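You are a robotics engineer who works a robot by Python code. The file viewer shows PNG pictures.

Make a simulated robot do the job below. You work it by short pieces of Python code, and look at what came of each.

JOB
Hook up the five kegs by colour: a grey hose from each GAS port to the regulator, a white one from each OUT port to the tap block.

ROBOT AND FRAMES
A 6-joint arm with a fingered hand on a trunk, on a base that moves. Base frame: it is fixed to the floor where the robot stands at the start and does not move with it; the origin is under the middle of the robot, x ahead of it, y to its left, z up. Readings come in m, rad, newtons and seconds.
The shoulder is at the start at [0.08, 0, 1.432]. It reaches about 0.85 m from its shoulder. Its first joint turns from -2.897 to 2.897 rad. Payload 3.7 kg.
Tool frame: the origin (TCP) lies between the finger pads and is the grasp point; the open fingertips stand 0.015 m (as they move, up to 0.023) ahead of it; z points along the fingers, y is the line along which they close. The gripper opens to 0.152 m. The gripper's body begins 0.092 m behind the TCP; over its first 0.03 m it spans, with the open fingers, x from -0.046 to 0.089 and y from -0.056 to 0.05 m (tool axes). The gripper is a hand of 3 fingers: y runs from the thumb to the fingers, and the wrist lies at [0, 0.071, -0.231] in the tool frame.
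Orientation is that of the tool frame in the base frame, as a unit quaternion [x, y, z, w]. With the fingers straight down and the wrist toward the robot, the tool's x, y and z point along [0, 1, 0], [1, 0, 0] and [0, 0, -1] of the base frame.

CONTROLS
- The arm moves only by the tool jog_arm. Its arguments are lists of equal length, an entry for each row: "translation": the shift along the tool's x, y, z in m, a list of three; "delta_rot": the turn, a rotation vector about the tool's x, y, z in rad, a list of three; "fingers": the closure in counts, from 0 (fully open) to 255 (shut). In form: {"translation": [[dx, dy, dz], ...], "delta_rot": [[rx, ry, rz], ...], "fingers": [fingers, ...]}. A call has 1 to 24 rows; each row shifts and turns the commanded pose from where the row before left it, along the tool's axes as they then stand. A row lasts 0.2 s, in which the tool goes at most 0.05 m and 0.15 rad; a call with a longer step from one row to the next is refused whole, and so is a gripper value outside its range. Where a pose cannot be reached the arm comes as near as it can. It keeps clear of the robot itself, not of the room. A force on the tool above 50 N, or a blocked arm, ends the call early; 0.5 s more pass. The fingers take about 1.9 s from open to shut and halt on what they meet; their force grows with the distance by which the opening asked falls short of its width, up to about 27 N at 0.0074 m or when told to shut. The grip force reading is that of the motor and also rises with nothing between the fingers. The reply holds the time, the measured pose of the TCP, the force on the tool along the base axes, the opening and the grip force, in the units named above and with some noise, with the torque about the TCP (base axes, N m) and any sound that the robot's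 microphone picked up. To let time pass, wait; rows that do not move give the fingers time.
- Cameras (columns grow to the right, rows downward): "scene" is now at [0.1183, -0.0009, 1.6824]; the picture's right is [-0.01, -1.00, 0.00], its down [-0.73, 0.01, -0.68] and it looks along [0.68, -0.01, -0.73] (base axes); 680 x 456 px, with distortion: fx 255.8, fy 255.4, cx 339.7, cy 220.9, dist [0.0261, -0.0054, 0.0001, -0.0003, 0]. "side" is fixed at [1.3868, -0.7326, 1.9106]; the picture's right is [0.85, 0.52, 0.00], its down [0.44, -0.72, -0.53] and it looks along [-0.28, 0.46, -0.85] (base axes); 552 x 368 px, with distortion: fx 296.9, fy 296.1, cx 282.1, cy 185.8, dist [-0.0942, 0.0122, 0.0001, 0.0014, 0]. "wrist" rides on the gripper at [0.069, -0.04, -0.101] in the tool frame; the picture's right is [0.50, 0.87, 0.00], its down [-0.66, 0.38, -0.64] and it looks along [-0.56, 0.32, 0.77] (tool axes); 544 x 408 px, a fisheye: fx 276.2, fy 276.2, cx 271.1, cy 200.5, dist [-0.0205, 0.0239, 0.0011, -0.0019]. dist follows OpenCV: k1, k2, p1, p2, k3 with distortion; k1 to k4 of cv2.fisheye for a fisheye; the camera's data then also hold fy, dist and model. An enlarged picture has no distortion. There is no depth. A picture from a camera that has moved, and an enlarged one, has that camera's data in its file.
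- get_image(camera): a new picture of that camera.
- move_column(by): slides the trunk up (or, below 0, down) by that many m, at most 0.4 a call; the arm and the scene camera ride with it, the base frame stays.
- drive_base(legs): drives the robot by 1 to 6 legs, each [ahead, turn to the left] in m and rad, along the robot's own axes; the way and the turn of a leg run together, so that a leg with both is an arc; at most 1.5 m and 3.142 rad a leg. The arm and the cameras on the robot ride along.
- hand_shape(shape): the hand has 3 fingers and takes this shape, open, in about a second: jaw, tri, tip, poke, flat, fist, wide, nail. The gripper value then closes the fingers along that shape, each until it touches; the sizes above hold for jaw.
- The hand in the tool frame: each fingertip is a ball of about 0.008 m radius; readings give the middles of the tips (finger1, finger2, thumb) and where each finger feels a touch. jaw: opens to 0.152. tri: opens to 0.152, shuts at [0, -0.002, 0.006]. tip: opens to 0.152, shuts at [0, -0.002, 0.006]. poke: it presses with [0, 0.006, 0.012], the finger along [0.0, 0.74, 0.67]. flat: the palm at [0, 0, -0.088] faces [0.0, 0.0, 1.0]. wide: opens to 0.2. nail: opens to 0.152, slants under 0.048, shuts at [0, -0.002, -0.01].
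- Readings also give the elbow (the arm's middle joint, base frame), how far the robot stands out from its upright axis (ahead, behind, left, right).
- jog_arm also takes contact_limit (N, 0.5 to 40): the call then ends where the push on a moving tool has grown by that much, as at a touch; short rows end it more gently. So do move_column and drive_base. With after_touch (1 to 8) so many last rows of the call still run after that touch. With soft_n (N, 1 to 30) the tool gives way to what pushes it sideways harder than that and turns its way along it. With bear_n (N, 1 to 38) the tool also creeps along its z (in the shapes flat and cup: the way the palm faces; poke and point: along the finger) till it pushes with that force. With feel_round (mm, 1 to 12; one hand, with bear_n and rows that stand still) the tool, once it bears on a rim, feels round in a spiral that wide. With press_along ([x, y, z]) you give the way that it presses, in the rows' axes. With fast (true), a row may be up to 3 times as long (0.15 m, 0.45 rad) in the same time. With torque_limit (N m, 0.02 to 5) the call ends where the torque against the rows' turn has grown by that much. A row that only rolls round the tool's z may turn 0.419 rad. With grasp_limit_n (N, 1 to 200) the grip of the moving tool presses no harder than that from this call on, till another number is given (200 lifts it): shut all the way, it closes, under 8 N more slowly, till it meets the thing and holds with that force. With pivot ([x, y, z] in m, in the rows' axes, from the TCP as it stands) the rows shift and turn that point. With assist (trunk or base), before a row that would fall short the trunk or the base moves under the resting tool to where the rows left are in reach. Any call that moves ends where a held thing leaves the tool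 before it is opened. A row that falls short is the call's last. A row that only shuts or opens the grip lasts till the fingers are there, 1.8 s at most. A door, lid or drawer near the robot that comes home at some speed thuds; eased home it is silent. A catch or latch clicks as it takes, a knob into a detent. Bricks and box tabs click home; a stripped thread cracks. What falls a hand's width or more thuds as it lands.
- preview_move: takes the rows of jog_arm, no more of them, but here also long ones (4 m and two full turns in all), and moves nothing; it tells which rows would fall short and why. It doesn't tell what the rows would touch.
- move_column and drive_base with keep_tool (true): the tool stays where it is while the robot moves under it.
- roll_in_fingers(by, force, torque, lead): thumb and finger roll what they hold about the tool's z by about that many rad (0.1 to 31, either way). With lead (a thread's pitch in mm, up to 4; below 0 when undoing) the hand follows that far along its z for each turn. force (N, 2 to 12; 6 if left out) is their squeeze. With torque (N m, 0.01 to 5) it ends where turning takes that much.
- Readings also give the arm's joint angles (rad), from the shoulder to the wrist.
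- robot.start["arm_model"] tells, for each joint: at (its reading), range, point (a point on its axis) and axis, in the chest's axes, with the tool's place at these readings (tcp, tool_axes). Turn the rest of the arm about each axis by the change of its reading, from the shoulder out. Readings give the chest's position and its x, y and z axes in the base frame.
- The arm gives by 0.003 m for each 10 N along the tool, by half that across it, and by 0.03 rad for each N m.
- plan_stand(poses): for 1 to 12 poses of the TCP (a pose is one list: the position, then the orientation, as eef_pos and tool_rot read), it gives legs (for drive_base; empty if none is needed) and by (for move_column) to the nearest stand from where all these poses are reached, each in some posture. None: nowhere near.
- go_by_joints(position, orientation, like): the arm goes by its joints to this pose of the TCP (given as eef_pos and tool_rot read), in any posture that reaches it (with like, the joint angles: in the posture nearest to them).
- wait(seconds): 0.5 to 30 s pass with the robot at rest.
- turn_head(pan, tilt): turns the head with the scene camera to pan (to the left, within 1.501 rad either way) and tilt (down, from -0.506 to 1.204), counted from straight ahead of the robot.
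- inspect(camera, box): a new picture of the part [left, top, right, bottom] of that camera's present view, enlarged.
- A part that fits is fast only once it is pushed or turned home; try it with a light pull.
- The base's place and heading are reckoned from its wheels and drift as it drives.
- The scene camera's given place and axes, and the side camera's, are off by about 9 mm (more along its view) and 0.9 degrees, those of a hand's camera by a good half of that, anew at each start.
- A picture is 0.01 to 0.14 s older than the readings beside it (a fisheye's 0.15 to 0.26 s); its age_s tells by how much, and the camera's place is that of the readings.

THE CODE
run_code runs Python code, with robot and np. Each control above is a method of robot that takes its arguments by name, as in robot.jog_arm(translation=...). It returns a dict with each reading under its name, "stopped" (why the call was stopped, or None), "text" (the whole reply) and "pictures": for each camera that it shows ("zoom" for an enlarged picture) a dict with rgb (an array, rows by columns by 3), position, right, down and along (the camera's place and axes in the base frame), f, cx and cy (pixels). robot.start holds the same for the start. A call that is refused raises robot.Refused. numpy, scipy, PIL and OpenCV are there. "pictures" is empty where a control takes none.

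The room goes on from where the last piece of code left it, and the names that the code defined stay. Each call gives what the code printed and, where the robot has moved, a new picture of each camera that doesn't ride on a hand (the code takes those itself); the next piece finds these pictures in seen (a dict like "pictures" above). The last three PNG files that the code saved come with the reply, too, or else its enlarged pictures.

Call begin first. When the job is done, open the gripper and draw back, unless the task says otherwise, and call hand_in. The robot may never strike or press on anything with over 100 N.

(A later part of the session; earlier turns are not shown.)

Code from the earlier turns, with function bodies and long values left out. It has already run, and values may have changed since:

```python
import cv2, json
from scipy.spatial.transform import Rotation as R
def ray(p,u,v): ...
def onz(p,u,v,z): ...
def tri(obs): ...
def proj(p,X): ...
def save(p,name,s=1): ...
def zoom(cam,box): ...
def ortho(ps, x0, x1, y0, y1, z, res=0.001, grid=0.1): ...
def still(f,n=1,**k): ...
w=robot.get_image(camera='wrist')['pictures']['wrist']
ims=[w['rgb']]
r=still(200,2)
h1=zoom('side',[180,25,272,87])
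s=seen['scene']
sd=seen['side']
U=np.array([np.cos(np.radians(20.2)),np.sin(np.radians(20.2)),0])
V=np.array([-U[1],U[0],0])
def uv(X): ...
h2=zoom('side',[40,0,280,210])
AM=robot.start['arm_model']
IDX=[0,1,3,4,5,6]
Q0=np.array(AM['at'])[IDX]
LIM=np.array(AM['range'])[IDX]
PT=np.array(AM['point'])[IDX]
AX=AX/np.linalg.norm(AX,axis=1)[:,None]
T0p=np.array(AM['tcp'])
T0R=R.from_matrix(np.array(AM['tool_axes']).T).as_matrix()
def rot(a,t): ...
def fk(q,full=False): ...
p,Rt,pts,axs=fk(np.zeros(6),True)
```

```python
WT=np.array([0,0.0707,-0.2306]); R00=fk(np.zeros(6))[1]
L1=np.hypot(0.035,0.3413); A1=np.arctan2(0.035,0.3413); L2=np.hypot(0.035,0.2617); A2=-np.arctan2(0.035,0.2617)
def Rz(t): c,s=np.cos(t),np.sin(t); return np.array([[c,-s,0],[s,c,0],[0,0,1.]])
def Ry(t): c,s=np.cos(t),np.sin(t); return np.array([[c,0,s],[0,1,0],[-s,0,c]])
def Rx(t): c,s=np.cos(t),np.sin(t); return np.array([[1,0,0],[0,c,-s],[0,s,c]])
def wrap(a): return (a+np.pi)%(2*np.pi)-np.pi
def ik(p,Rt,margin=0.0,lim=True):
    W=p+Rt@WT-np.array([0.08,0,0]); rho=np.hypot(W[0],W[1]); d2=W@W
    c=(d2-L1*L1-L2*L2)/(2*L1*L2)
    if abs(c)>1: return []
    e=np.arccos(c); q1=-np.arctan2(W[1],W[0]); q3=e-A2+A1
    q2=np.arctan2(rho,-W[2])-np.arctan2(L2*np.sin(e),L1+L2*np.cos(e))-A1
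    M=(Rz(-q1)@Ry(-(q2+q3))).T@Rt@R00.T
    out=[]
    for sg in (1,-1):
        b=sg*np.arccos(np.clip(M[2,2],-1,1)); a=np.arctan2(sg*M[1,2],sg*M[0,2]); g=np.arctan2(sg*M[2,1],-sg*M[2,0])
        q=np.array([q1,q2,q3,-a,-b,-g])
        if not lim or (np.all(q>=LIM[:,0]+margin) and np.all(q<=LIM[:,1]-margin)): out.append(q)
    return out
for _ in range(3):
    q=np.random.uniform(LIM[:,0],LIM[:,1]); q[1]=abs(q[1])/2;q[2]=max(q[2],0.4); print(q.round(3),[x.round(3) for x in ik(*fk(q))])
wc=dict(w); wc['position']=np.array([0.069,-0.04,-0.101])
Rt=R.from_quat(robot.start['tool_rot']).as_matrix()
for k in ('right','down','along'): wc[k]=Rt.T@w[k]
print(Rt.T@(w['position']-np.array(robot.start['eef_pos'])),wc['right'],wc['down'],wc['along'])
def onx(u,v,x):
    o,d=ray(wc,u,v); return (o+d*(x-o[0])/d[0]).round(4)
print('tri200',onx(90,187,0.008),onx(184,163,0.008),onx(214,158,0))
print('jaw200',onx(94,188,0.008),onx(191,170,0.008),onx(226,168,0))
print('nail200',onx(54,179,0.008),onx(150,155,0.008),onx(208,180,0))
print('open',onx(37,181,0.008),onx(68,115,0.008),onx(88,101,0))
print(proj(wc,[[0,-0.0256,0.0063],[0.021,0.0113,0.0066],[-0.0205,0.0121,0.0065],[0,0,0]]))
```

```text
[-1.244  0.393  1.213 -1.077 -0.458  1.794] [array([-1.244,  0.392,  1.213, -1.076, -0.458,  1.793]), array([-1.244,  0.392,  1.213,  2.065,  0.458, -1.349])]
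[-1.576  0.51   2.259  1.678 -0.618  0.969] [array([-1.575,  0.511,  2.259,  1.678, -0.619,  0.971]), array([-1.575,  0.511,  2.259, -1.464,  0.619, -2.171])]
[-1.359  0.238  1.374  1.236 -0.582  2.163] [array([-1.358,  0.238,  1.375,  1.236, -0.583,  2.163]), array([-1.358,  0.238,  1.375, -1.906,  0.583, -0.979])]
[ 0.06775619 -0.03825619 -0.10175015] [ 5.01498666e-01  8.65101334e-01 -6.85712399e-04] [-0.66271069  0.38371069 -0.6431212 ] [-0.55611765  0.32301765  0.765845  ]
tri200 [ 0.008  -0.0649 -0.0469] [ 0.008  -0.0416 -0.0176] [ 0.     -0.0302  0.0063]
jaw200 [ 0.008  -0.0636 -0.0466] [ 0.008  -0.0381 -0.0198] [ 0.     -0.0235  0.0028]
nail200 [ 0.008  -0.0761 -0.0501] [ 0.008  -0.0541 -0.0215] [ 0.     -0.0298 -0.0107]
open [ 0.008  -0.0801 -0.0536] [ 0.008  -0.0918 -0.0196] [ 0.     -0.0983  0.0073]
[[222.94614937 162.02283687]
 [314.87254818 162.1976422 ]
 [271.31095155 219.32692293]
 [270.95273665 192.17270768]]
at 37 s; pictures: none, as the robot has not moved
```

```python
from scipy.spatial.transform import Slerp
G={'psi':np.radians(20.2),'o':np.zeros(3),'S':r,'f':200}
def upd(r):
    if 'eef_pos' in r: G['S']=r
    return r
def o2t(X): return Rz(-G['psi'])@(np.array(X,float)-G['o'])
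def t2o(X): return Rz(G['psi'])@np.array(X,float)+G['o']
def camT(p):
    q=dict(p); q['position']=o2t(p['position'])
    for k in ('right','down','along'): q[k]=Rz(-G['psi'])@np.array(p[k])
    return q
def pose():
    S=G['S']; return o2t(S['eef_pos']),Rz(-G['psi'])@R.from_quat(S['tool_rot']).as_matrix()
def chest():
    S=G['S']; return o2t(S['chest position']),Rz(-G['psi'])@R.from_matrix(np.array(S['chest axes']).T).as_matrix()
def qnow(): return np.array(G['S']['joint angles'])[IDX]
def ikT(p,Rt,ch=None,**k):
    c,C=ch or chest(); return ik(C.T@(p-c),C.T@Rt,**k)
def fkT(q,ch=None):
    c,C=ch or chest(); p,Rt,pts,_=fk(q,True); return C@p+c,C@Rt,pts@C.T+c
ZT=0.781
KEG={'Y':(1.095,-0.32),'R':(1.095,-0.458),'G':(1.115,-0.595),'B':(0.848,-0.546),'P':(0.775,-0.69)}
def segd(P,a,b):
    a=np.array(a);b=np.array(b);t=np.clip((P-a)@(b-a)/((b-a)@(b-a)),0,1); return np.linalg.norm(P-a-t[:,None]*(b-a),axis=1)
def boxd(P,lo,hi):
    d=np.maximum(np.array(lo)-P,P-np.array(hi)); return np.linalg.norm(np.maximum(d,0),axis=1)+np.minimum(d.max(1),0)
def cyld(P,c,r,z0,z1):
    d=np.stack([np.hypot(P[:,0]-c[0],P[:,1]-c[1])-r,np.maximum(z0-P[:,2],P[:,2]-z1)],1); return np.linalg.norm(np.maximum(d,0),axis=1)+np.minimum(d.max(1),0)
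EXTRA={}
def envd(P):
    D={'table':boxd(P,(0.63,-1.15,0.70),(1.31,0.25,ZT)),'back':1.305-P[:,0],'left':0.385-P[:,1],'table2':boxd(P,(0.63,-2.7,0.70),(1.31,-1.27,0.86)),
       'blocks':boxd(P,(0.948,-0.71,0.7),(1.004,-0.195,0.834)),'co2':cyld(P,(1.235,0.065),0.055,0.7,1.16),
       'red':np.minimum(segd(P,(0.976,-0.2,0.80),(0.976,-0.04,0.79)),np.minimum(segd(P,(0.976,-0.04,0.79),(1.28,-0.03,0.79)),segd(P,(1.28,-0.03,0.79),(1.29,-0.03,1.17))))-0.008,
       'black':np.minimum(segd(P,(0.976,-0.7,0.80),(0.976,-0.86,0.80)),np.minimum(segd(P,(0.976,-0.86,0.80),(1.28,-0.87,0.80)),segd(P,(1.28,-0.87,0.80),(1.28,-0.87,1.08))))-0.018,
       'box':boxd(P,(1.245,-0.91,1.04),(1.31,-0.83,1.13))}
    for k,c in KEG.items(): D['keg'+k]=np.minimum(cyld(P,c,0.054,0.7,0.947),cyld(P,c,0.046,0.7,0.978))
    for k,fn in EXTRA.items(): D[k]=fn(P)
    return D
FD=[np.array([np.cos(a),np.sin(a),0]) for a in np.radians([30,150,-90])]
def hand_spheres(rt=0.024):
    S=[]
    k1=0.06+(rt-0.024)*0.33; k2=0.04+(rt-0.024)*0.8
    for d in FD:
        for rr,z,ra in [(rt,0.006,0.008),(k2,-0.018,0.0095),((k1+k2)/2,-0.033,0.009),(k1,-0.047,0.011),((k1+0.04)/2,-0.07,0.011),(0.036,-0.105,0.022)]:
            S.append([*(d*rr+[0,0,z]),ra])
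    S+=[[0,0,-0.125,0.048],[0.069,-0.04,-0.112,0.022],[0,0.025,-0.175,0.04],[0,0.0707,-0.2306,0.052]]
    return np.array(S)
HN=['f1tip','f1k2','f1m','f1k1','f1p','f1b','f2tip','f2k2','f2m','f2k1','f2p','f2b','ttip','tk2','tm','tk1','tp','tb','palm','cam','flange','wrist']
def clear(q,ch=None,rt=0.024,skip=(),tips=True):
    p,Rt,pts=fkT(q,ch); H=hand_spheres(rt)
    P=[H[:,:3]@Rt.T+p]; ra=[H[:,3]]; nm=list(HN)
    for a,b,rr,n in [(pts[1],pts[2],0.055,'upper'),(pts[2],pts[3],0.055,'elbow'),(pts[3],pts[4],0.045,'fore')]:
        P.append(np.linspace(a,b,5)); ra.append(np.full(5,rr)); nm+=[n]*5
    P=np.vstack(P); ra=np.concatenate(ra); best=(9,'','')
    if not tips: ra=ra.copy(); ra[[0,1,6,7,12,13]]=-1
    for k,d in envd(P).items():
        if k in skip: continue
        d=d-ra; i=d.argmin()
        if d[i]<best[0]: best=(round(float(d[i]),4),k,nm[i])
    return best
def interp(p0,R0,p1,R1,ds=0.04,da=0.12):
    rv=R.from_matrix(R0.T@R1).as_rotvec(); n=max(1,int(np.ceil(max(np.linalg.norm(p1-p0)/ds,np.linalg.norm(rv)/da)-1e-9)))
    return [(p0+(p1-p0)*i/n,R0@R.from_rotvec(rv*i/n).as_matrix()) for i in range(1,n+1)]
def follow(path,q=None,ch=None,**k):
    q=qnow() if q is None else q; qs=[]; worst=(9,)
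    for i,(p,Rt) in enumerate(path):
        s=ikT(p,Rt,ch,lim=False)
        if not s: return None,('reach',i)
        s=[q+wrap(x-q) for x in s]; qn=min(s,key=lambda x:np.abs(x-q).sum())
        if np.any(qn<LIM[:,0]-0.005) or np.any(qn>LIM[:,1]+0.005): return None,('limit',i,qn.round(2))
        if np.abs(qn-q).max()>0.9: return None,('jump',i,q.round(2),qn.round(2))
        q=qn; qs.append(q); c=clear(q,ch,**k)
        if c[0]<worst[0]: worst=c+(i,)
    return qs,worst
def run_path(path,f=None,**k):
    f=G['f'] if f is None else f; G['f']=f
    p,Rt=pose(); T=[];D=[]
    for p1,R1 in path:
        T.append((Rt.T@(p1-p)).tolist()); D.append(R.from_matrix(Rt.T@R1).as_rotvec().tolist()); p,Rt=p1,R1
    for i in range(0,len(T),24):
        r=upd(robot.jog_arm(translation=T[i:i+24],delta_rot=D[i:i+24],fingers=[int(f)]*len(T[i:i+24]),**k))
        if r['stopped']: print('STOPPED',r['stopped']); break
    return r
def perr(p1,R1):
    p,Rt=pose(); return (p1-p).round(4),round(float(np.linalg.norm(R.from_matrix(Rt.T@R1).as_rotvec())),4)
def move(p1,R1=None,f=None,ds=0.04,da=0.12,minc=0.01,ck={},**k):
    p0,R0=pose(); R1=R0 if R1 is None else R1; p1=np.array(p1,float)
    path=interp(p0,R0,p1,R1,ds,da); qs,wv=follow(path,**ck)
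    if qs is None or wv[0]<minc: raise Exception('path bad %s'%(wv,))
    return run_path(path,f,**k)
def jpath(q0,q1,ch=None):
    p0=fkT(q0,ch); n=max(2,int(np.abs(q1-q0).max()/0.02))
    out=[];last=p0[:2];prev=None;qs=[];ql=q0
    for i in range(1,n+1):
        q=q0+(q1-q0)*i/n; p,Rt,_=fkT(q,ch)
        if np.linalg.norm(p-last[0])>0.028 or np.linalg.norm(R.from_matrix(last[1].T@Rt).as_rotvec())>0.085 or np.abs(q-ql).max()>0.15 or i==n:
            out.append((p,Rt)); qs.append(q); last=(p,Rt); ql=q
    return out,qs
def movej(q1,f=None,minc=0.02,ck={},**k):
    path,qs=jpath(qnow(),np.array(q1)); wv=min(clear(q,**ck) for q in qs)
    if wv[0]<minc: raise Exception('jpath bad %s'%(wv,))
    r=run_path(path,f,**k); return r
print(pose(),chest(),qnow(),ikT(*pose()),clear(qnow()))
qc=np.array([0.0,0.55,1.35,0.0,-1.45,0.0]); print(fkT(qc))
r=movej(qc); print(qnow(),perr(*fkT(qc)[:2]),r['time']); print(r['text'])
```

```text
(array([0.48968358, 0.09836316, 0.8805    ]), array([[ 3.45298792e-01,  9.38492429e-01,  8.39030029e-04],
       [ 9.38491739e-01, -3.45296915e-01, -1.81582735e-03],
       [-1.41442574e-03,  1.41442574e-03, -9.99997999e-01]])) (array([ 1.33688470e-04, -7.95064396e-04,  1.43230000e+00]), array([[ 9.38493023e-01,  3.45298197e-01,  3.45298198e-05],
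       [-3.45298199e-01,  9.38493018e-01,  9.38493020e-05],
       [ 0.00000000e+00, -9.99999998e-05,  9.99999995e-01]])) [-0.56   0.665  0.757  0.386 -2.011  0.618] [array([-0.56330027,  0.6647169 ,  0.75483978,  0.38643702, -2.00595438,
        0.62158172])] (0.146, 'table', 'f1tip')
(array([ 0.68381367, -0.25239462,  1.05219593]), array([[ 3.45272932e-01,  3.84798594e-01,  8.55988694e-01],
       [ 9.38502319e-01, -1.41594283e-01, -3.14903885e-01],
       [ 2.85333026e-05,  9.12075162e-01, -4.10023046e-01]]), array([[ 0.07518199, -0.02850354,  1.53060001],
       [ 0.07517423, -0.02850956,  1.43240001],
       [ 0.27055608, -0.1004249 ,  1.15972017],
       [ 0.35558228, -0.13170983,  1.15361383],
       [ 0.5136216 , -0.18983966,  1.21123663],
       [ 0.54225017, -0.20040434,  1.14816934]]))
[ 0.003  0.557  1.34   0.005 -1.449 -0.002] (array([-0.0002,  0.0012, -0.0007]), 0.0048) 40.4
time: 40.4
eef_pos: [0.7296, -0.0017, 1.0528]
tool_rot: [0.595, 0.594, 0.384, 0.382]
wrist_force: [-0.5, 0.2, 0.5]
wrist_torque: [0.04, 0.01, 0.0]
opening: 0.0335
grip_force: 0.0
shape: tri
fingertips: [[0.0216, 0.0119, 0.0057], [-0.0205, 0.0117, 0.0065], [-0.0003, -0.0244, 0.0065]]
joint angles: [0.003, 0.557, 0.0, 1.34, 0.005, -1.449, -0.002]
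elbow: [0.2895, 0.0006, 1.1611]
joints allow a turn about the tool's z of: [2.967, -2.967]
trunk travel left (down, up): [-0.792, 0.048]
robot x, y, heading: [-0.0015, 0.0012, -0.001]
stands out: [0.754, 0.268, 0.304, 0.304]
chest position: [0.0005, -0.0006, 1.4323]
chest axes: [[1.0, 0.0, -0.0001], [0.0, 1.0, -0.0001], [0.0001, 0.0001, 1.0]]
head pan, tilt: [-0.012, 0.822]
at 40 s; pictures: scene, side
```

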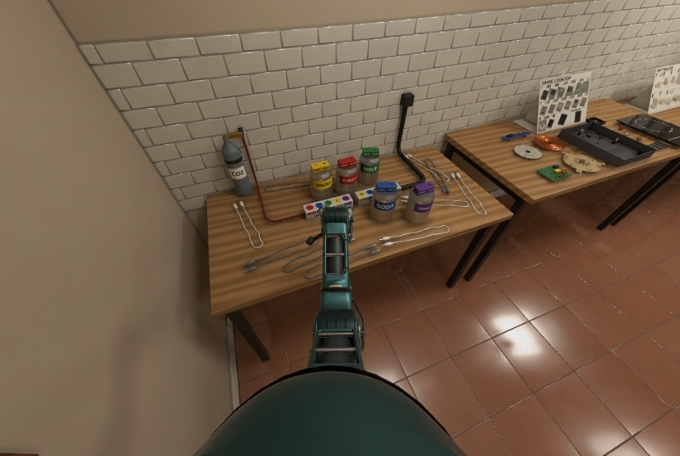

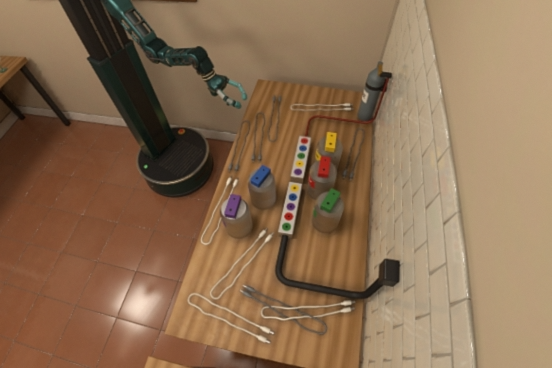

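```python
QC=np.array([0.0,0.45,1.85,0.0,-1.9,0.0]); print(fk(QC))
r=movej(QC); print(qnow(),pose()[0])
def basepose():
    x,y,h=G['S']['robot x, y, heading']; b=o2t([x,y,0]); return np.array([b[0],b[1],wrap(h-G['psi'])])
def drive_to(u,v,h,rev=None,**k):
    b=basepose(); d=np.array([u,v])-b[:2]; L=np.linalg.norm(d); legs=[]
    if L>0.004:
        a=np.arctan2(d[1],d[0])
        if rev is None: rev=abs(wrap(a-b[2]))+abs(wrap(h-a))>abs(wrap(a+np.pi-b[2]))+abs(wrap(h-a-np.pi))
        if rev: a=wrap(a+np.pi); L=-L
        legs=[[0,float(wrap(a-b[2]))],[float(L),0],[0,float(wrap(h-a))]]
    else: legs=[[0,float(wrap(h-b[2]))]]
    legs=[l for l in legs if abs(l[0])+abs(l[1])>0.003]
    r=upd(robot.drive_base(legs=legs,**k))
    if r['stopped']: print('STOPPED',r['stopped'])
    return r
r=drive_to(0.30,-0.40,0); print(basepose(),r['text'])
r=upd(robot.turn_head(pan=0,tilt=1.0))
```

```text
(array([ 6.51561887e-01, -2.26950045e-05, -3.11601656e-01]), array([[-2.25808754e-05,  4.55095384e-01,  8.90442694e-01],
       [ 9.99999991e-01, -1.07981106e-04,  8.05471013e-05],
       [ 1.32807601e-04,  8.90442688e-01, -4.55095377e-01]]))
[-0.002  0.445  1.852 -0.003 -1.892  0.   ] [ 0.61108734 -0.22472981  1.1197    ]
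[ 0.30102238 -0.41411335  0.00644349] time: 48.6
eef_pos: [1.0418, -0.056, 1.1185]
tool_rot: [0.486, 0.7, 0.429, 0.3]
wrist_force: [0.5, 0.3, 0.3]
wrist_torque: [-0.02, -0.02, 0.0]
opening: 0.0335
grip_force: 0.1
shape: tri
fingertips: [[0.0216, 0.0119, 0.0057], [-0.0205, 0.0117, 0.0065], [-0.0003, -0.0244, 0.0065]]
joint angles: [-0.002, 0.445, 0.0, 1.848, -0.003, -1.888, 0.0]
elbow: [0.6731, -0.1905, 1.1386]
trunk travel left (down, up): [-0.792, 0.048]
robot x, y, heading: [0.4255, -0.2847, 0.359]
stands out: [0.676, 0.268, 0.304, 0.304]
chest position: [0.4295, -0.2854, 1.4313]
chest axes: [[0.9369, 0.3496, 0.0], [-0.3496, 0.9369, 0.0003], [0.0001, -0.0002, 1.0]]
head pan, tilt: [-0.012, 0.822]
at 50 s; pictures: scene, side
```

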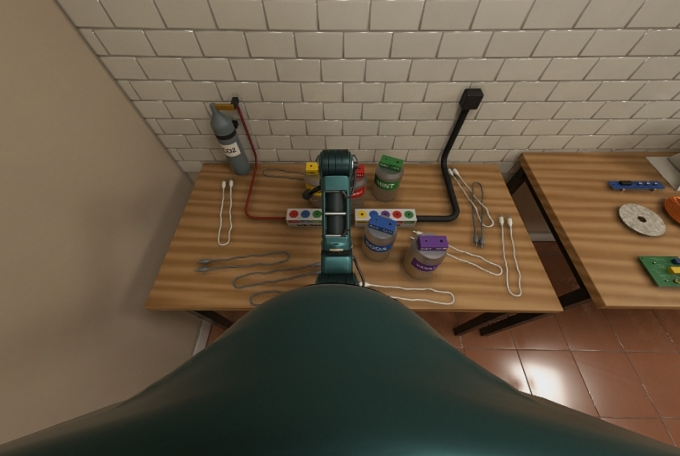

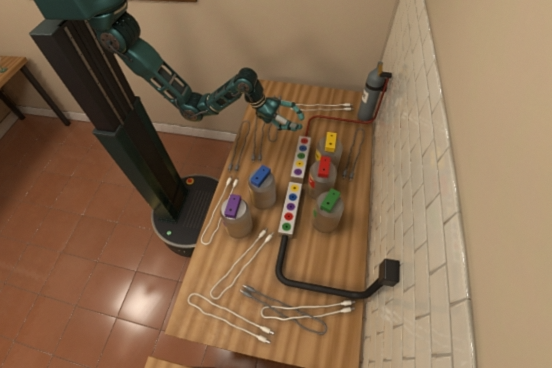

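```python
CAMP=np.array([0.069,-0.04,-0.101]); CAMR=np.stack([wc['right'],wc['down'],wc['along']],1); CAMR=R.from_matrix(CAMR).as_matrix()
def frame(z,y):
    z=np.array(z,float); z/=np.linalg.norm(z); y=np.array(y,float); y=y-z*(y@z); y/=np.linalg.norm(y); return np.stack([np.cross(y,z),y,z],1)
def qmargin(q): return float(min((q-LIM[:,0]).min(),(LIM[:,1]-q).min()))
def look_cands(X,dirv,dist,ch=None,rt=0.07,minc=0.025):
    dirv=np.array(dirv,float); dirv/=np.linalg.norm(dirv); out=[]
    for a in np.arange(0,360,10):
        Rc=frame(dirv,[0.31,1,0.02])@Rz(np.radians(a)); Rt=Rc@CAMR.T; p=np.array(X)-dirv*dist-Rt@CAMP
        for q in ikT(p,Rt,ch,margin=0.08):
            if abs(q[4])>0.25 and clear(q,ch,rt=rt)[0]>minc: out.append(q)
    return out
def goto_best(cands,f=None,minc=0.02,ck={}):
    q0=qnow(); cands=sorted(cands,key=lambda q:np.abs(q-q0).sum())
    for q in cands[:25]:
        if np.sign(q[4])!=np.sign(q0[4]): continue
        path,qs=jpath(q0,q)
        if min(clear(x,**ck)[0] for x in qs)>minc: return run_path(path,f)
    raise Exception('no way')
def snap(box=None,cam='wrist'):
    r=robot.get_image(camera=cam) if box is None else robot.inspect(camera=cam,box=[int(round(b)) for b in box])
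    p=r['pictures'][cam if box is None else 'zoom']; p=camT(p); p['tool']=pose(); p['cam']=cam; return p
X=o2t([0.84,-0.05,0.79]); print(X)
c=look_cands(X,[0,0,-1],0.19); print(len(c))
r=goto_best(c,f=0,ck={'rt':0.07}); r=upd(robot.wait(seconds=0.6)); print(qnow(),pose()[0])
w1=snap(); save(w1,'a',2)
p,Rt=pose(); print(Rt.T@(w1['position']-p),Rt.T@w1['along'])
```

```text
[ 0.77106923 -0.33697514  0.79      ]
0
Traceback (most recent call last):
  File "code11", line 25, in <module>
    r=goto_best(c,f=0,ck={'rt':0.07}); r=upd(robot.wait(seconds=0.6)); print(qnow(),pose()[0])
  File "code11", line 19, in goto_best
    raise Exception('no way')
Exception: no way
at 50 s; pictures: none, as the robot has not moved
```

```python
c=look_cands(X,[0,0,-1],0.23); print(len(c))
r=goto_best(c,f=0,ck={'rt':0.07}); r=upd(robot.wait(seconds=0.6)); print(qnow(),pose()[0])
w1=snap(); save(w1,'a',2)
p,Rt=pose(); print(Rt.T@(w1['position']-p),Rt.T@w1['along'])
```

```text
21
[ 0.288  0.145  1.354  1.152 -1.796  0.747] [ 0.77334465 -0.33397639  0.8916    ]
[ 0.06718444 -0.03944943 -0.10238737] [-0.55703957  0.32181541  0.76560306]
at 54 s; pictures: scene, side, a.png
```

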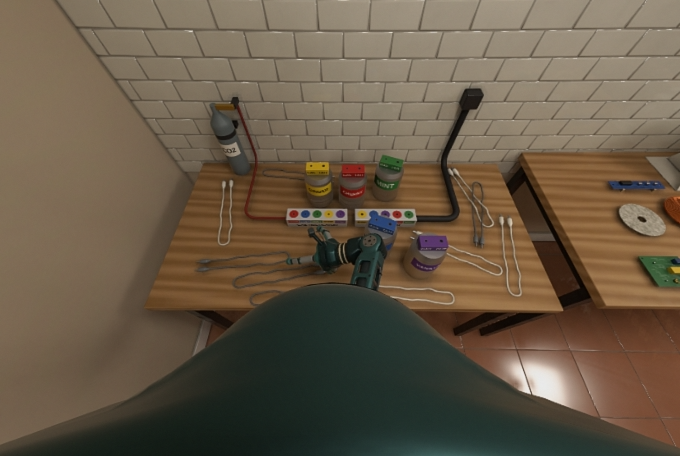

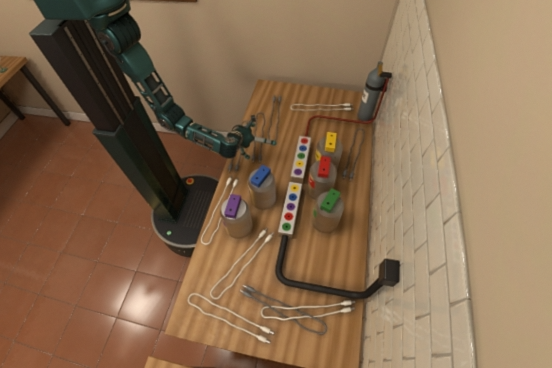

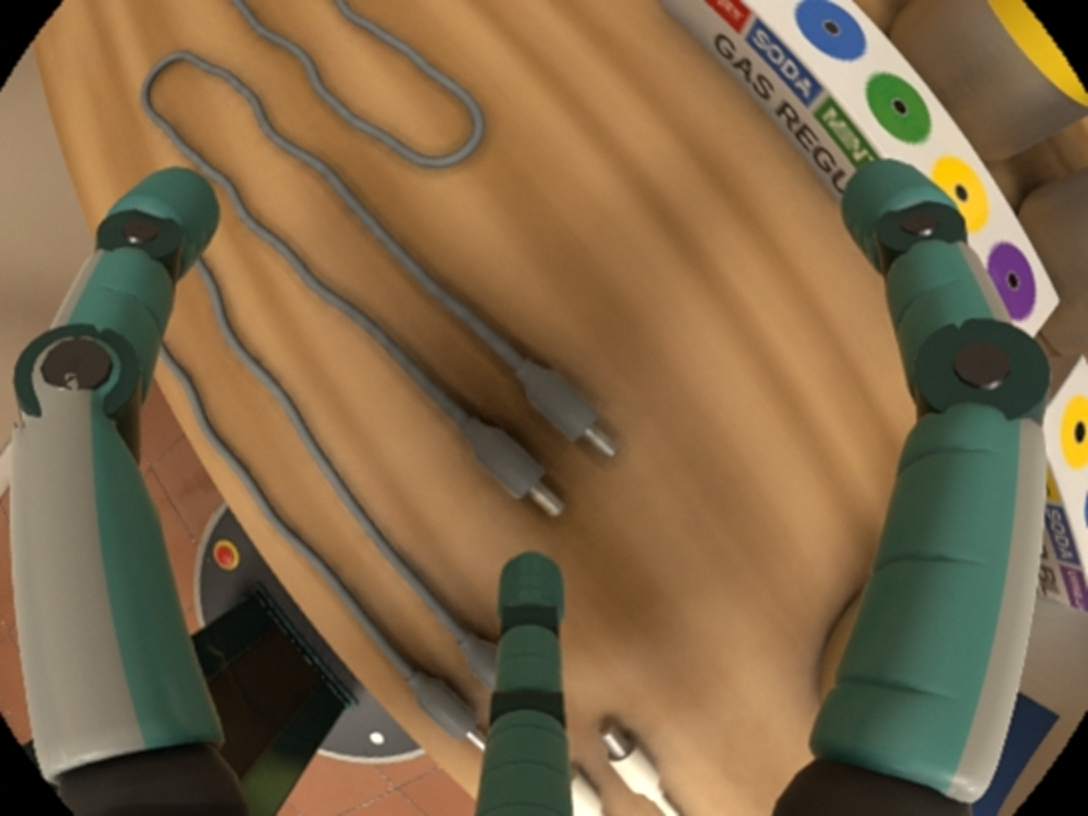

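```python
def zat(X,half=45,cam='wrist',p=None):
    p=p or snap(cam=cam); u,v=proj(p,X)[0]; h,w_=p['rgb'].shape[:2]; hv=half*h/w_
    u=np.clip(u,half,w_-half); v=np.clip(v,hv,h-hv)
    return snap([u-half,v-hv,u+half,v+hv],cam)
za=snap([222,180,322,262]); zb=snap([265,345,355,408])
print({k:v for k,v in za.items() if k!='rgb'}); print({k:v for k,v in w1.items() if k!='rgb'})
save(za,'a',2); 
o=ortho([w1,za,zb],0.71,0.82,-0.40,-0.29,0.79,0.000125,0.01); save(o,'b')
save(zb,'c',1)
```

```text
{'position': array([ 0.76880798, -0.33848735,  1.0201    ]), 'right': array([ 0.7945413 , -0.60709421,  0.0023    ]), 'down': array([-0.60709421, -0.7945413 , -0.001     ]), 'along': array([ 2.41529220e-03, -6.75546893e-04, -1.00000000e+00]), 'f': 1458.7, 'cx': 266.7, 'cy': 159.3, 'age_s': 0.182, 'tool': (array([ 0.77334465, -0.33397639,  0.8916    ]), array([[ 0.79922118,  0.45406277,  0.39379247],
       [ 0.22128087, -0.83146045,  0.50961583],
       [ 0.55882044, -0.32015702, -0.76499621]])), 'cam': 'wrist'}
{'position': array([ 0.76880798, -0.33848735,  1.0201    ]), 'right': array([ 0.7945413 , -0.60709421,  0.0023    ]), 'down': array([-0.60709421, -0.7945413 , -0.001     ]), 'along': array([ 2.41529220e-03, -6.75546893e-04, -1.00000000e+00]), 'f': 276.2, 'cx': 271.1, 'cy': 200.5, 'fy': 276.2, 'dist': array([-0.0205,  0.0239,  0.0011, -0.0019]), 'model': 'fisheye', 'age_s': 0.182, 'tool': (array([ 0.77334465, -0.33397639,  0.8916    ]), array([[ 0.79922118,  0.45406277,  0.39379247],
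       [ 0.22128087, -0.83146045,  0.50961583],
       [ 0.55882044, -0.32015702, -0.76499621]])), 'cam': 'wrist'}
at 54 s; pictures: a.png, b.png, c.png
```

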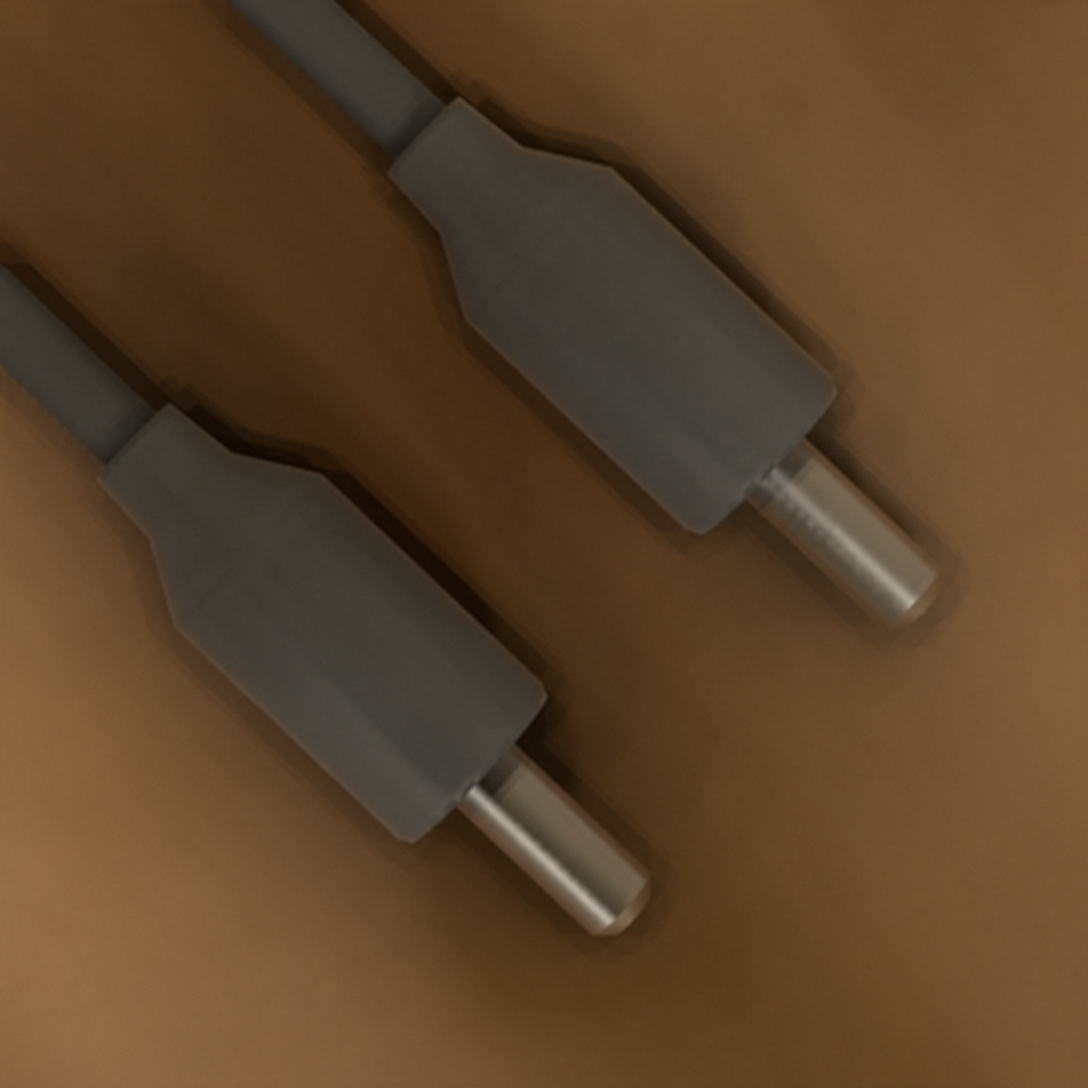

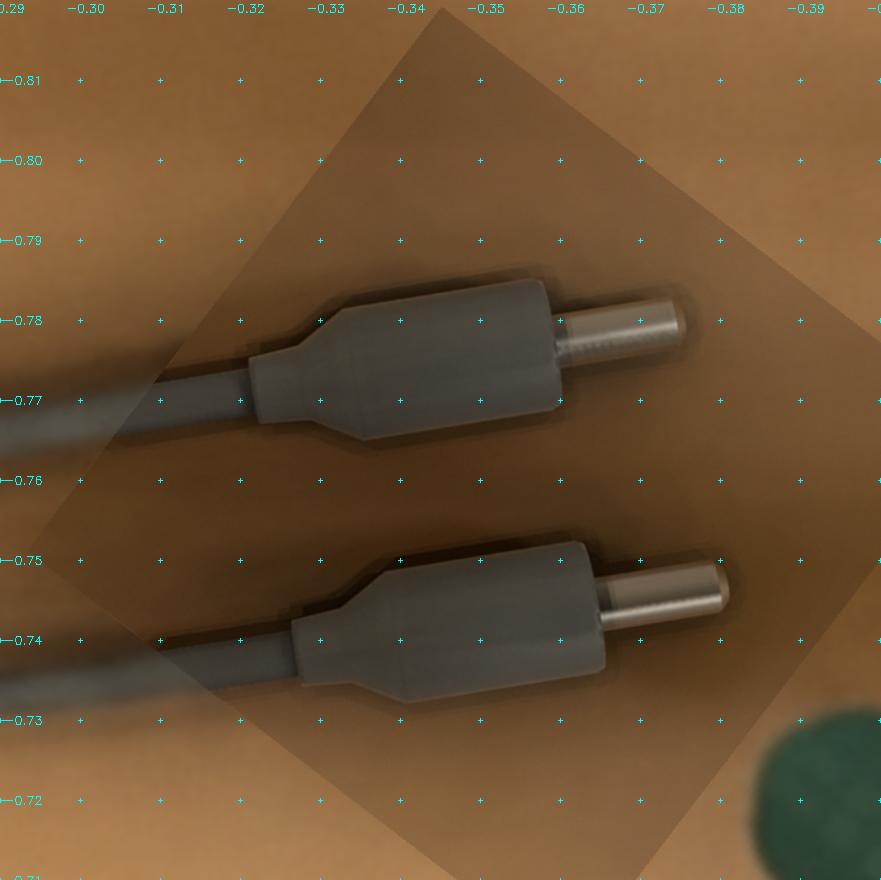

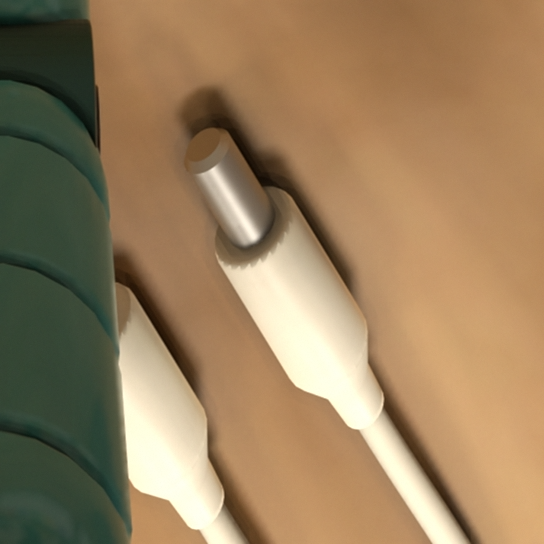

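```python
HO={}
for i,k in enumerate('RBGYP'): HO['reg'+k]=np.array([0.976,-0.224-0.046*i,0.8335])
for i,k in enumerate('YBPRG'): HO['tap'+k]=np.array([0.976,-0.495-0.046*i,0.8335])
for k,X in {'Yg':[1.1295,0.0987,0.977],'Yo':[1.1457,0.0557,0.977],'Rg':[1.1648,-0.0315,0.977],'Ro':[1.1807,-0.0745,0.977],'Bg':[0.9843,-0.1965,0.977],'Bo':[0.9839,-0.2429,0.977]}.items(): HO[k]=o2t(X)
zz=zoom('side',[300,180,360,225]); zz2=zoom('side',[205,180,265,225])
print({k:v.round(4) for k,v in HO.items()})
r=move(pose()[0]+[0,0,0.12])
c=look_cands(HO['regG'],[0.3,0,-1],0.25); print(len(c))
r=goto_best(c,f=0,ck={'rt':0.07}); r=upd(robot.wait(seconds=0.6)); print(qnow(),pose()[0])
w2=snap(); save(w2,'a',2); zc=zat(HO['regG'],45,p=w2); save(zc,'b')
save(np.hstack([zz['rgb'],zz2['rgb']]),'c')
```

```text
{'regR': array([ 0.976 , -0.224 ,  0.8335]), 'regB': array([ 0.976 , -0.27  ,  0.8335]), 'regG': array([ 0.976 , -0.316 ,  0.8335]), 'regY': array([ 0.976 , -0.362 ,  0.8335]), 'regP': array([ 0.976 , -0.408 ,  0.8335]), 'tapY': array([ 0.976 , -0.495 ,  0.8335]), 'tapB': array([ 0.976 , -0.541 ,  0.8335]), 'tapP': array([ 0.976 , -0.587 ,  0.8335]), 'tapR': array([ 0.976 , -0.633 ,  0.8335]), 'tapG': array([ 0.976 , -0.679 ,  0.8335]), 'Yg': array([ 1.0941, -0.2974,  0.977 ]), 'Yo': array([ 1.0945, -0.3433,  0.977 ]), 'Rg': array([ 1.0823, -0.4318,  0.977 ]), 'Ro': array([ 1.0824, -0.4776,  0.977 ]), 'Bg': array([ 0.8559, -0.5243,  0.977 ]), 'Bo': array([ 0.8395, -0.5677,  0.977 ])}
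18
[ 0.12   0.354  1.122  1.314 -1.236  0.637] [ 0.94483062 -0.31417209  0.95      ]
at 58 s; pictures: scene, side, a.png, b.png, c.png
```

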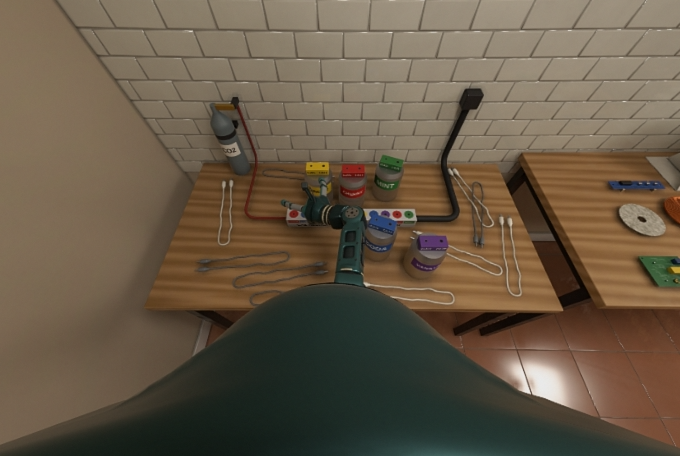

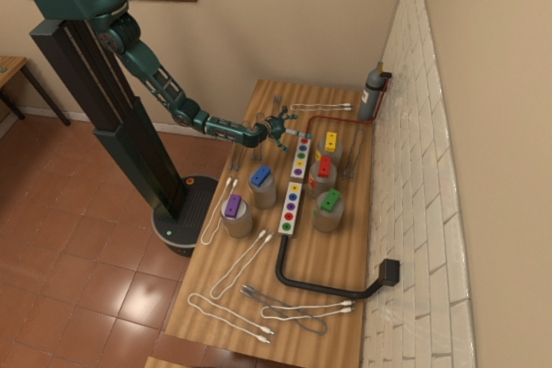

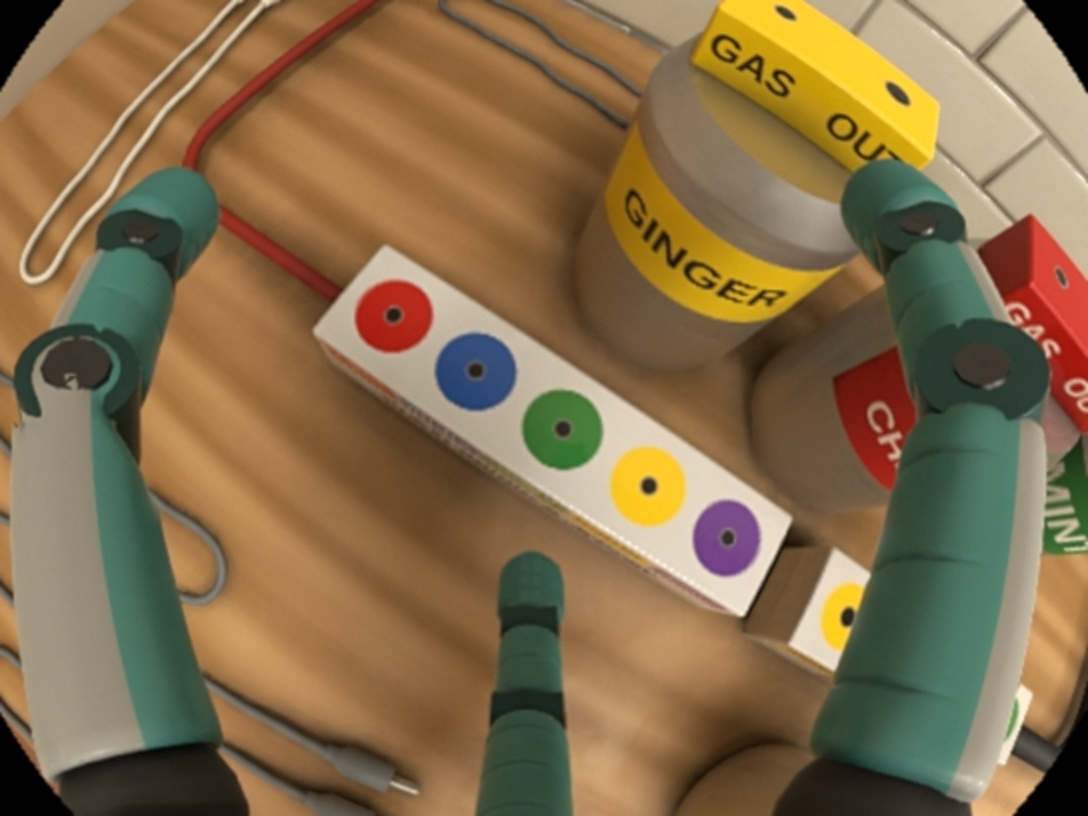

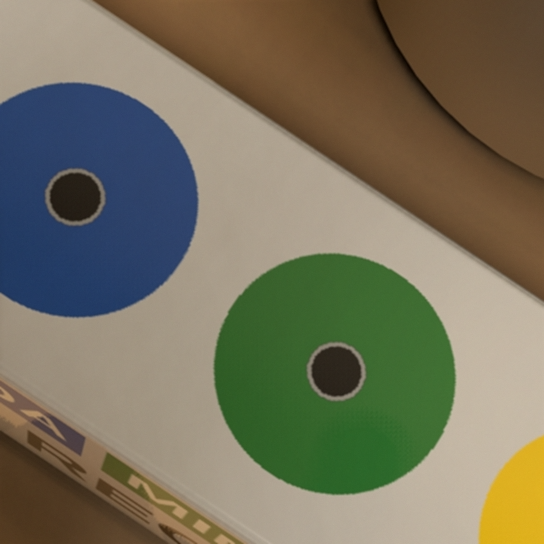

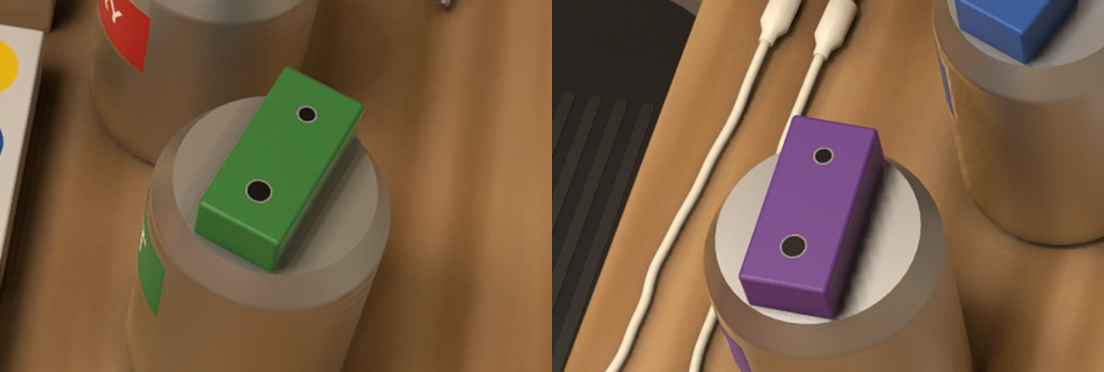

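```python
from scipy import ndimage as ndi
from scipy.optimize import least_squares
for k,(zp,u,v) in {'Gg':(zz,306.5,114),'Go':(zz,258.5,191),'Pg':(zz2,823-552,156),'Po':(zz2,793-552,246)}.items():
    X=o2t(onz(zp,u,v,0.977)); HO[k]=X+[0,0.006,0]; print(k,HO[k].round(4))
def isgas(k): return k.startswith('reg') or k.endswith('g')
def find_hole(p,X,gas,rad=0.014,res=0.0001):
    o=ortho([p],X[0]-rad,X[0]+rad,X[1]-rad,X[1]+rad,X[2],res,0)
    valid=o.sum(2)>0
    g=cv2.GaussianBlur(o.max(2).astype(np.float32),(0,0),1.0)
    if valid.mean()<0.3: return None
    r0=(0.00365 if gas else 0.005)/res
    best=None
    lo=np.percentile(g[valid],2); hi=np.percentile(g[valid],60)
    if hi-lo<15: return None
    m=(g<lo+0.5*(hi-lo))&valid; m=ndi.binary_opening(m,iterations=2); m=ndi.binary_fill_holes(m)
    lab,n=ndi.label(m)
    for i in range(1,n+1):
        mm=lab==i; a=mm.sum(); rr=np.sqrt(a/np.pi)
        if not 0.75*r0<rr<1.25*r0: continue
        yy,xx=np.nonzero(mm); cy,cx=yy.mean(),xx.mean()
        e=np.hypot(yy-cy,xx-cx).max()/rr
        if e<1.13 and (best is None or e<best[0]): best=(e,cy,cx,rr*res)
    if best is None: return None
    P=np.array([X[0]+rad-best[1]*res,X[1]+rad-best[2]*res,X[2]])
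    return P,best[3]
OBS=[]
def see_holes(keys,cam='wrist',rad=0.014,store=True,half=45,corr=None):
    w=snap(cam=cam); out={}
    for k in keys:
        d=HO[k]-w['position']; dn=d/np.linalg.norm(d)
        if dn@w['along']<0.65 or -dn[2]<0.4: continue
        u,v=proj(w,HO[k])[0]; h,ww=w['rgb'].shape[:2]
        if not(15<u<ww-15 and 15<v<h-15): continue
        z=zat(HO[k],half,cam,w); f=find_hole(z,HO[k],isgas(k),rad)
        if f is None: continue
        out[k]=f[0]
        if store: OBS.append(dict(k=k,o=z['position'],d=(f[0]-z['position'])/np.linalg.norm(f[0]-z['position']),tool=z['tool'],view=G.get('view',0),r=f[1],q=qnow()))
    G['view']=G.get('view',0)+1
    return out
o=see_holes(list(HO)); print({k:(v-HO[k]).round(4) for k,v in o.items()},[round(x['r'],4) for x in OBS])
```

```text
Gg [ 1.1281 -0.5794  0.977 ]
Go [ 1.1115 -0.6226  0.977 ]
Pg [ 0.7754 -0.6703  0.977 ]
Po [ 0.7751 -0.7161  0.977 ]
{} []
at 58 s; pictures: 083_zoom.png, 084_zoom.png, 085_zoom.png
```

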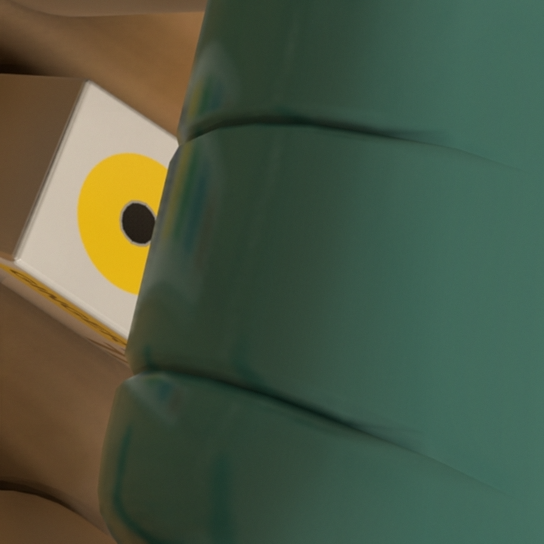

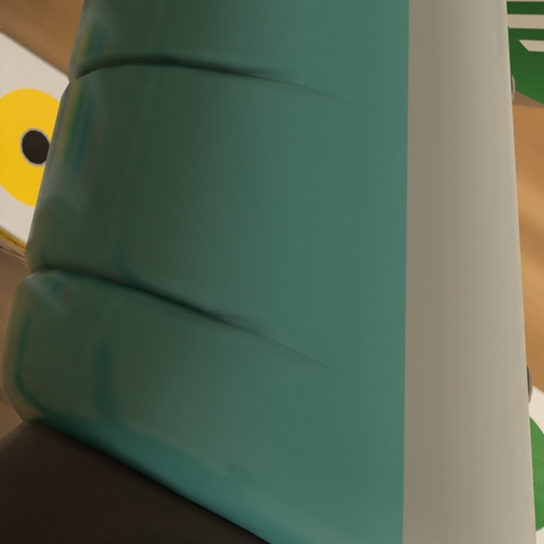

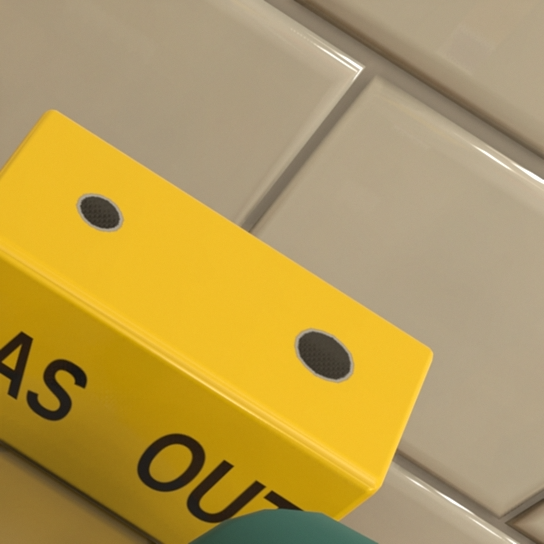

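```python
rng=np.random.default_rng(1)
def try_goto(cands,f=0,minc=0.03,rt=0.07):
    q0=qnow()
    for q in cands:
        if np.sign(q[4])!=np.sign(q0[4]): continue
        path,qs=jpath(q0,q)
        if min(clear(x,rt=rt)[0] for x in qs)>minc: return run_path(path,f)
    return None
r=move(pose()[0]+[-0.03,0,0.08],ck={'rt':0.07})
for X,dv,dist in [(HO['regG'],[0.0,0,-1],0.33),(HO['regG'],[0.4,-0.4,-1],0.28),(HO['regY'],[0.5,0.3,-1],0.33),(HO['Bg'],[0.1,0,-1],0.24),(HO['Bg'],[0.5,-0.3,-1],0.24),(HO['Pg'],[0.0,-0.2,-1],0.24),(HO['tapB'],[0.0,0.0,-1],0.38),(HO['Rg'],[0.5,0.0,-1],0.25),(HO['regG'],[0.2,0.2,-1],0.3)]:
    c=look_cands(X,dv,dist,minc=0.035); rng.shuffle(c)
    r=try_goto(c)
    if r is None: print('none',len(c)); continue
    upd(robot.wait(seconds=0.6))
    o=see_holes(list(HO)); print(qnow().round(2),{k:((v-HO[k])[:2]*1000).round(1).tolist() for k,v in o.items()})
```

```text
[ 0.13  0.7   0.99  1.18 -1.56  1.05] {}
[-0.08  0.8   0.76  0.62 -1.85  0.42] {}
[ 0.17 -0.05  1.63  1.8  -0.6   0.8 ] {'regR': [-3.5, -11.0]}
[ 0.42  0.06  2.15  0.78 -1.18  1.83] {'regR': [-2.2, -8.2], 'regB': [-2.7, -9.1], 'regG': [-3.1, -9.9], 'regY': [-3.6, -10.6], 'regP': [-4.0, -11.2]}
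[ 0.12 -0.29  2.1   0.77 -0.27  1.44] {'regB': [-4.4, -7.8], 'regG': [-5.0, -8.4], 'regY': [-5.6, -9.0], 'regP': [-6.4, -9.7], 'tapY': [-7.5, -9.4], 'tapB': [-8.3, -9.8], 'tapP': [-8.9, -10.0], 'Bg': [-5.8, -10.9]}
[ 0.61  0.    2.24  0.52 -1.16  1.85] {'tapY': [-0.7, -7.0], 'tapB': [-1.4, -7.9], 'tapP': [-2.1, -8.6], 'tapR': [-2.8, -9.3], 'tapG': [-3.4, -9.9], 'Bg': [-0.2, -5.8], 'Bo': [-1.6, -6.6], 'Pg': [-0.6, -10.4]}
[ 0.1   0.47  1.6  -0.11 -0.89  2.6 ] {'regR': [0.1, -5.5], 'regB': [-0.5, -6.8], 'regG': [-0.9, -7.9], 'regY': [-1.5, -9.1], 'regP': [-1.8, -10.2]}
[ 0.21  0.42  1.33  1.39 -0.88  0.89] {'regR': [-8.9, -11.0]}
[ 0.16  0.26  1.4   1.39 -1.05  1.06] {}
at 85 s; pictures: scene, side, 243_zoom.png, 244_zoom.png, 245_zoom.png
```

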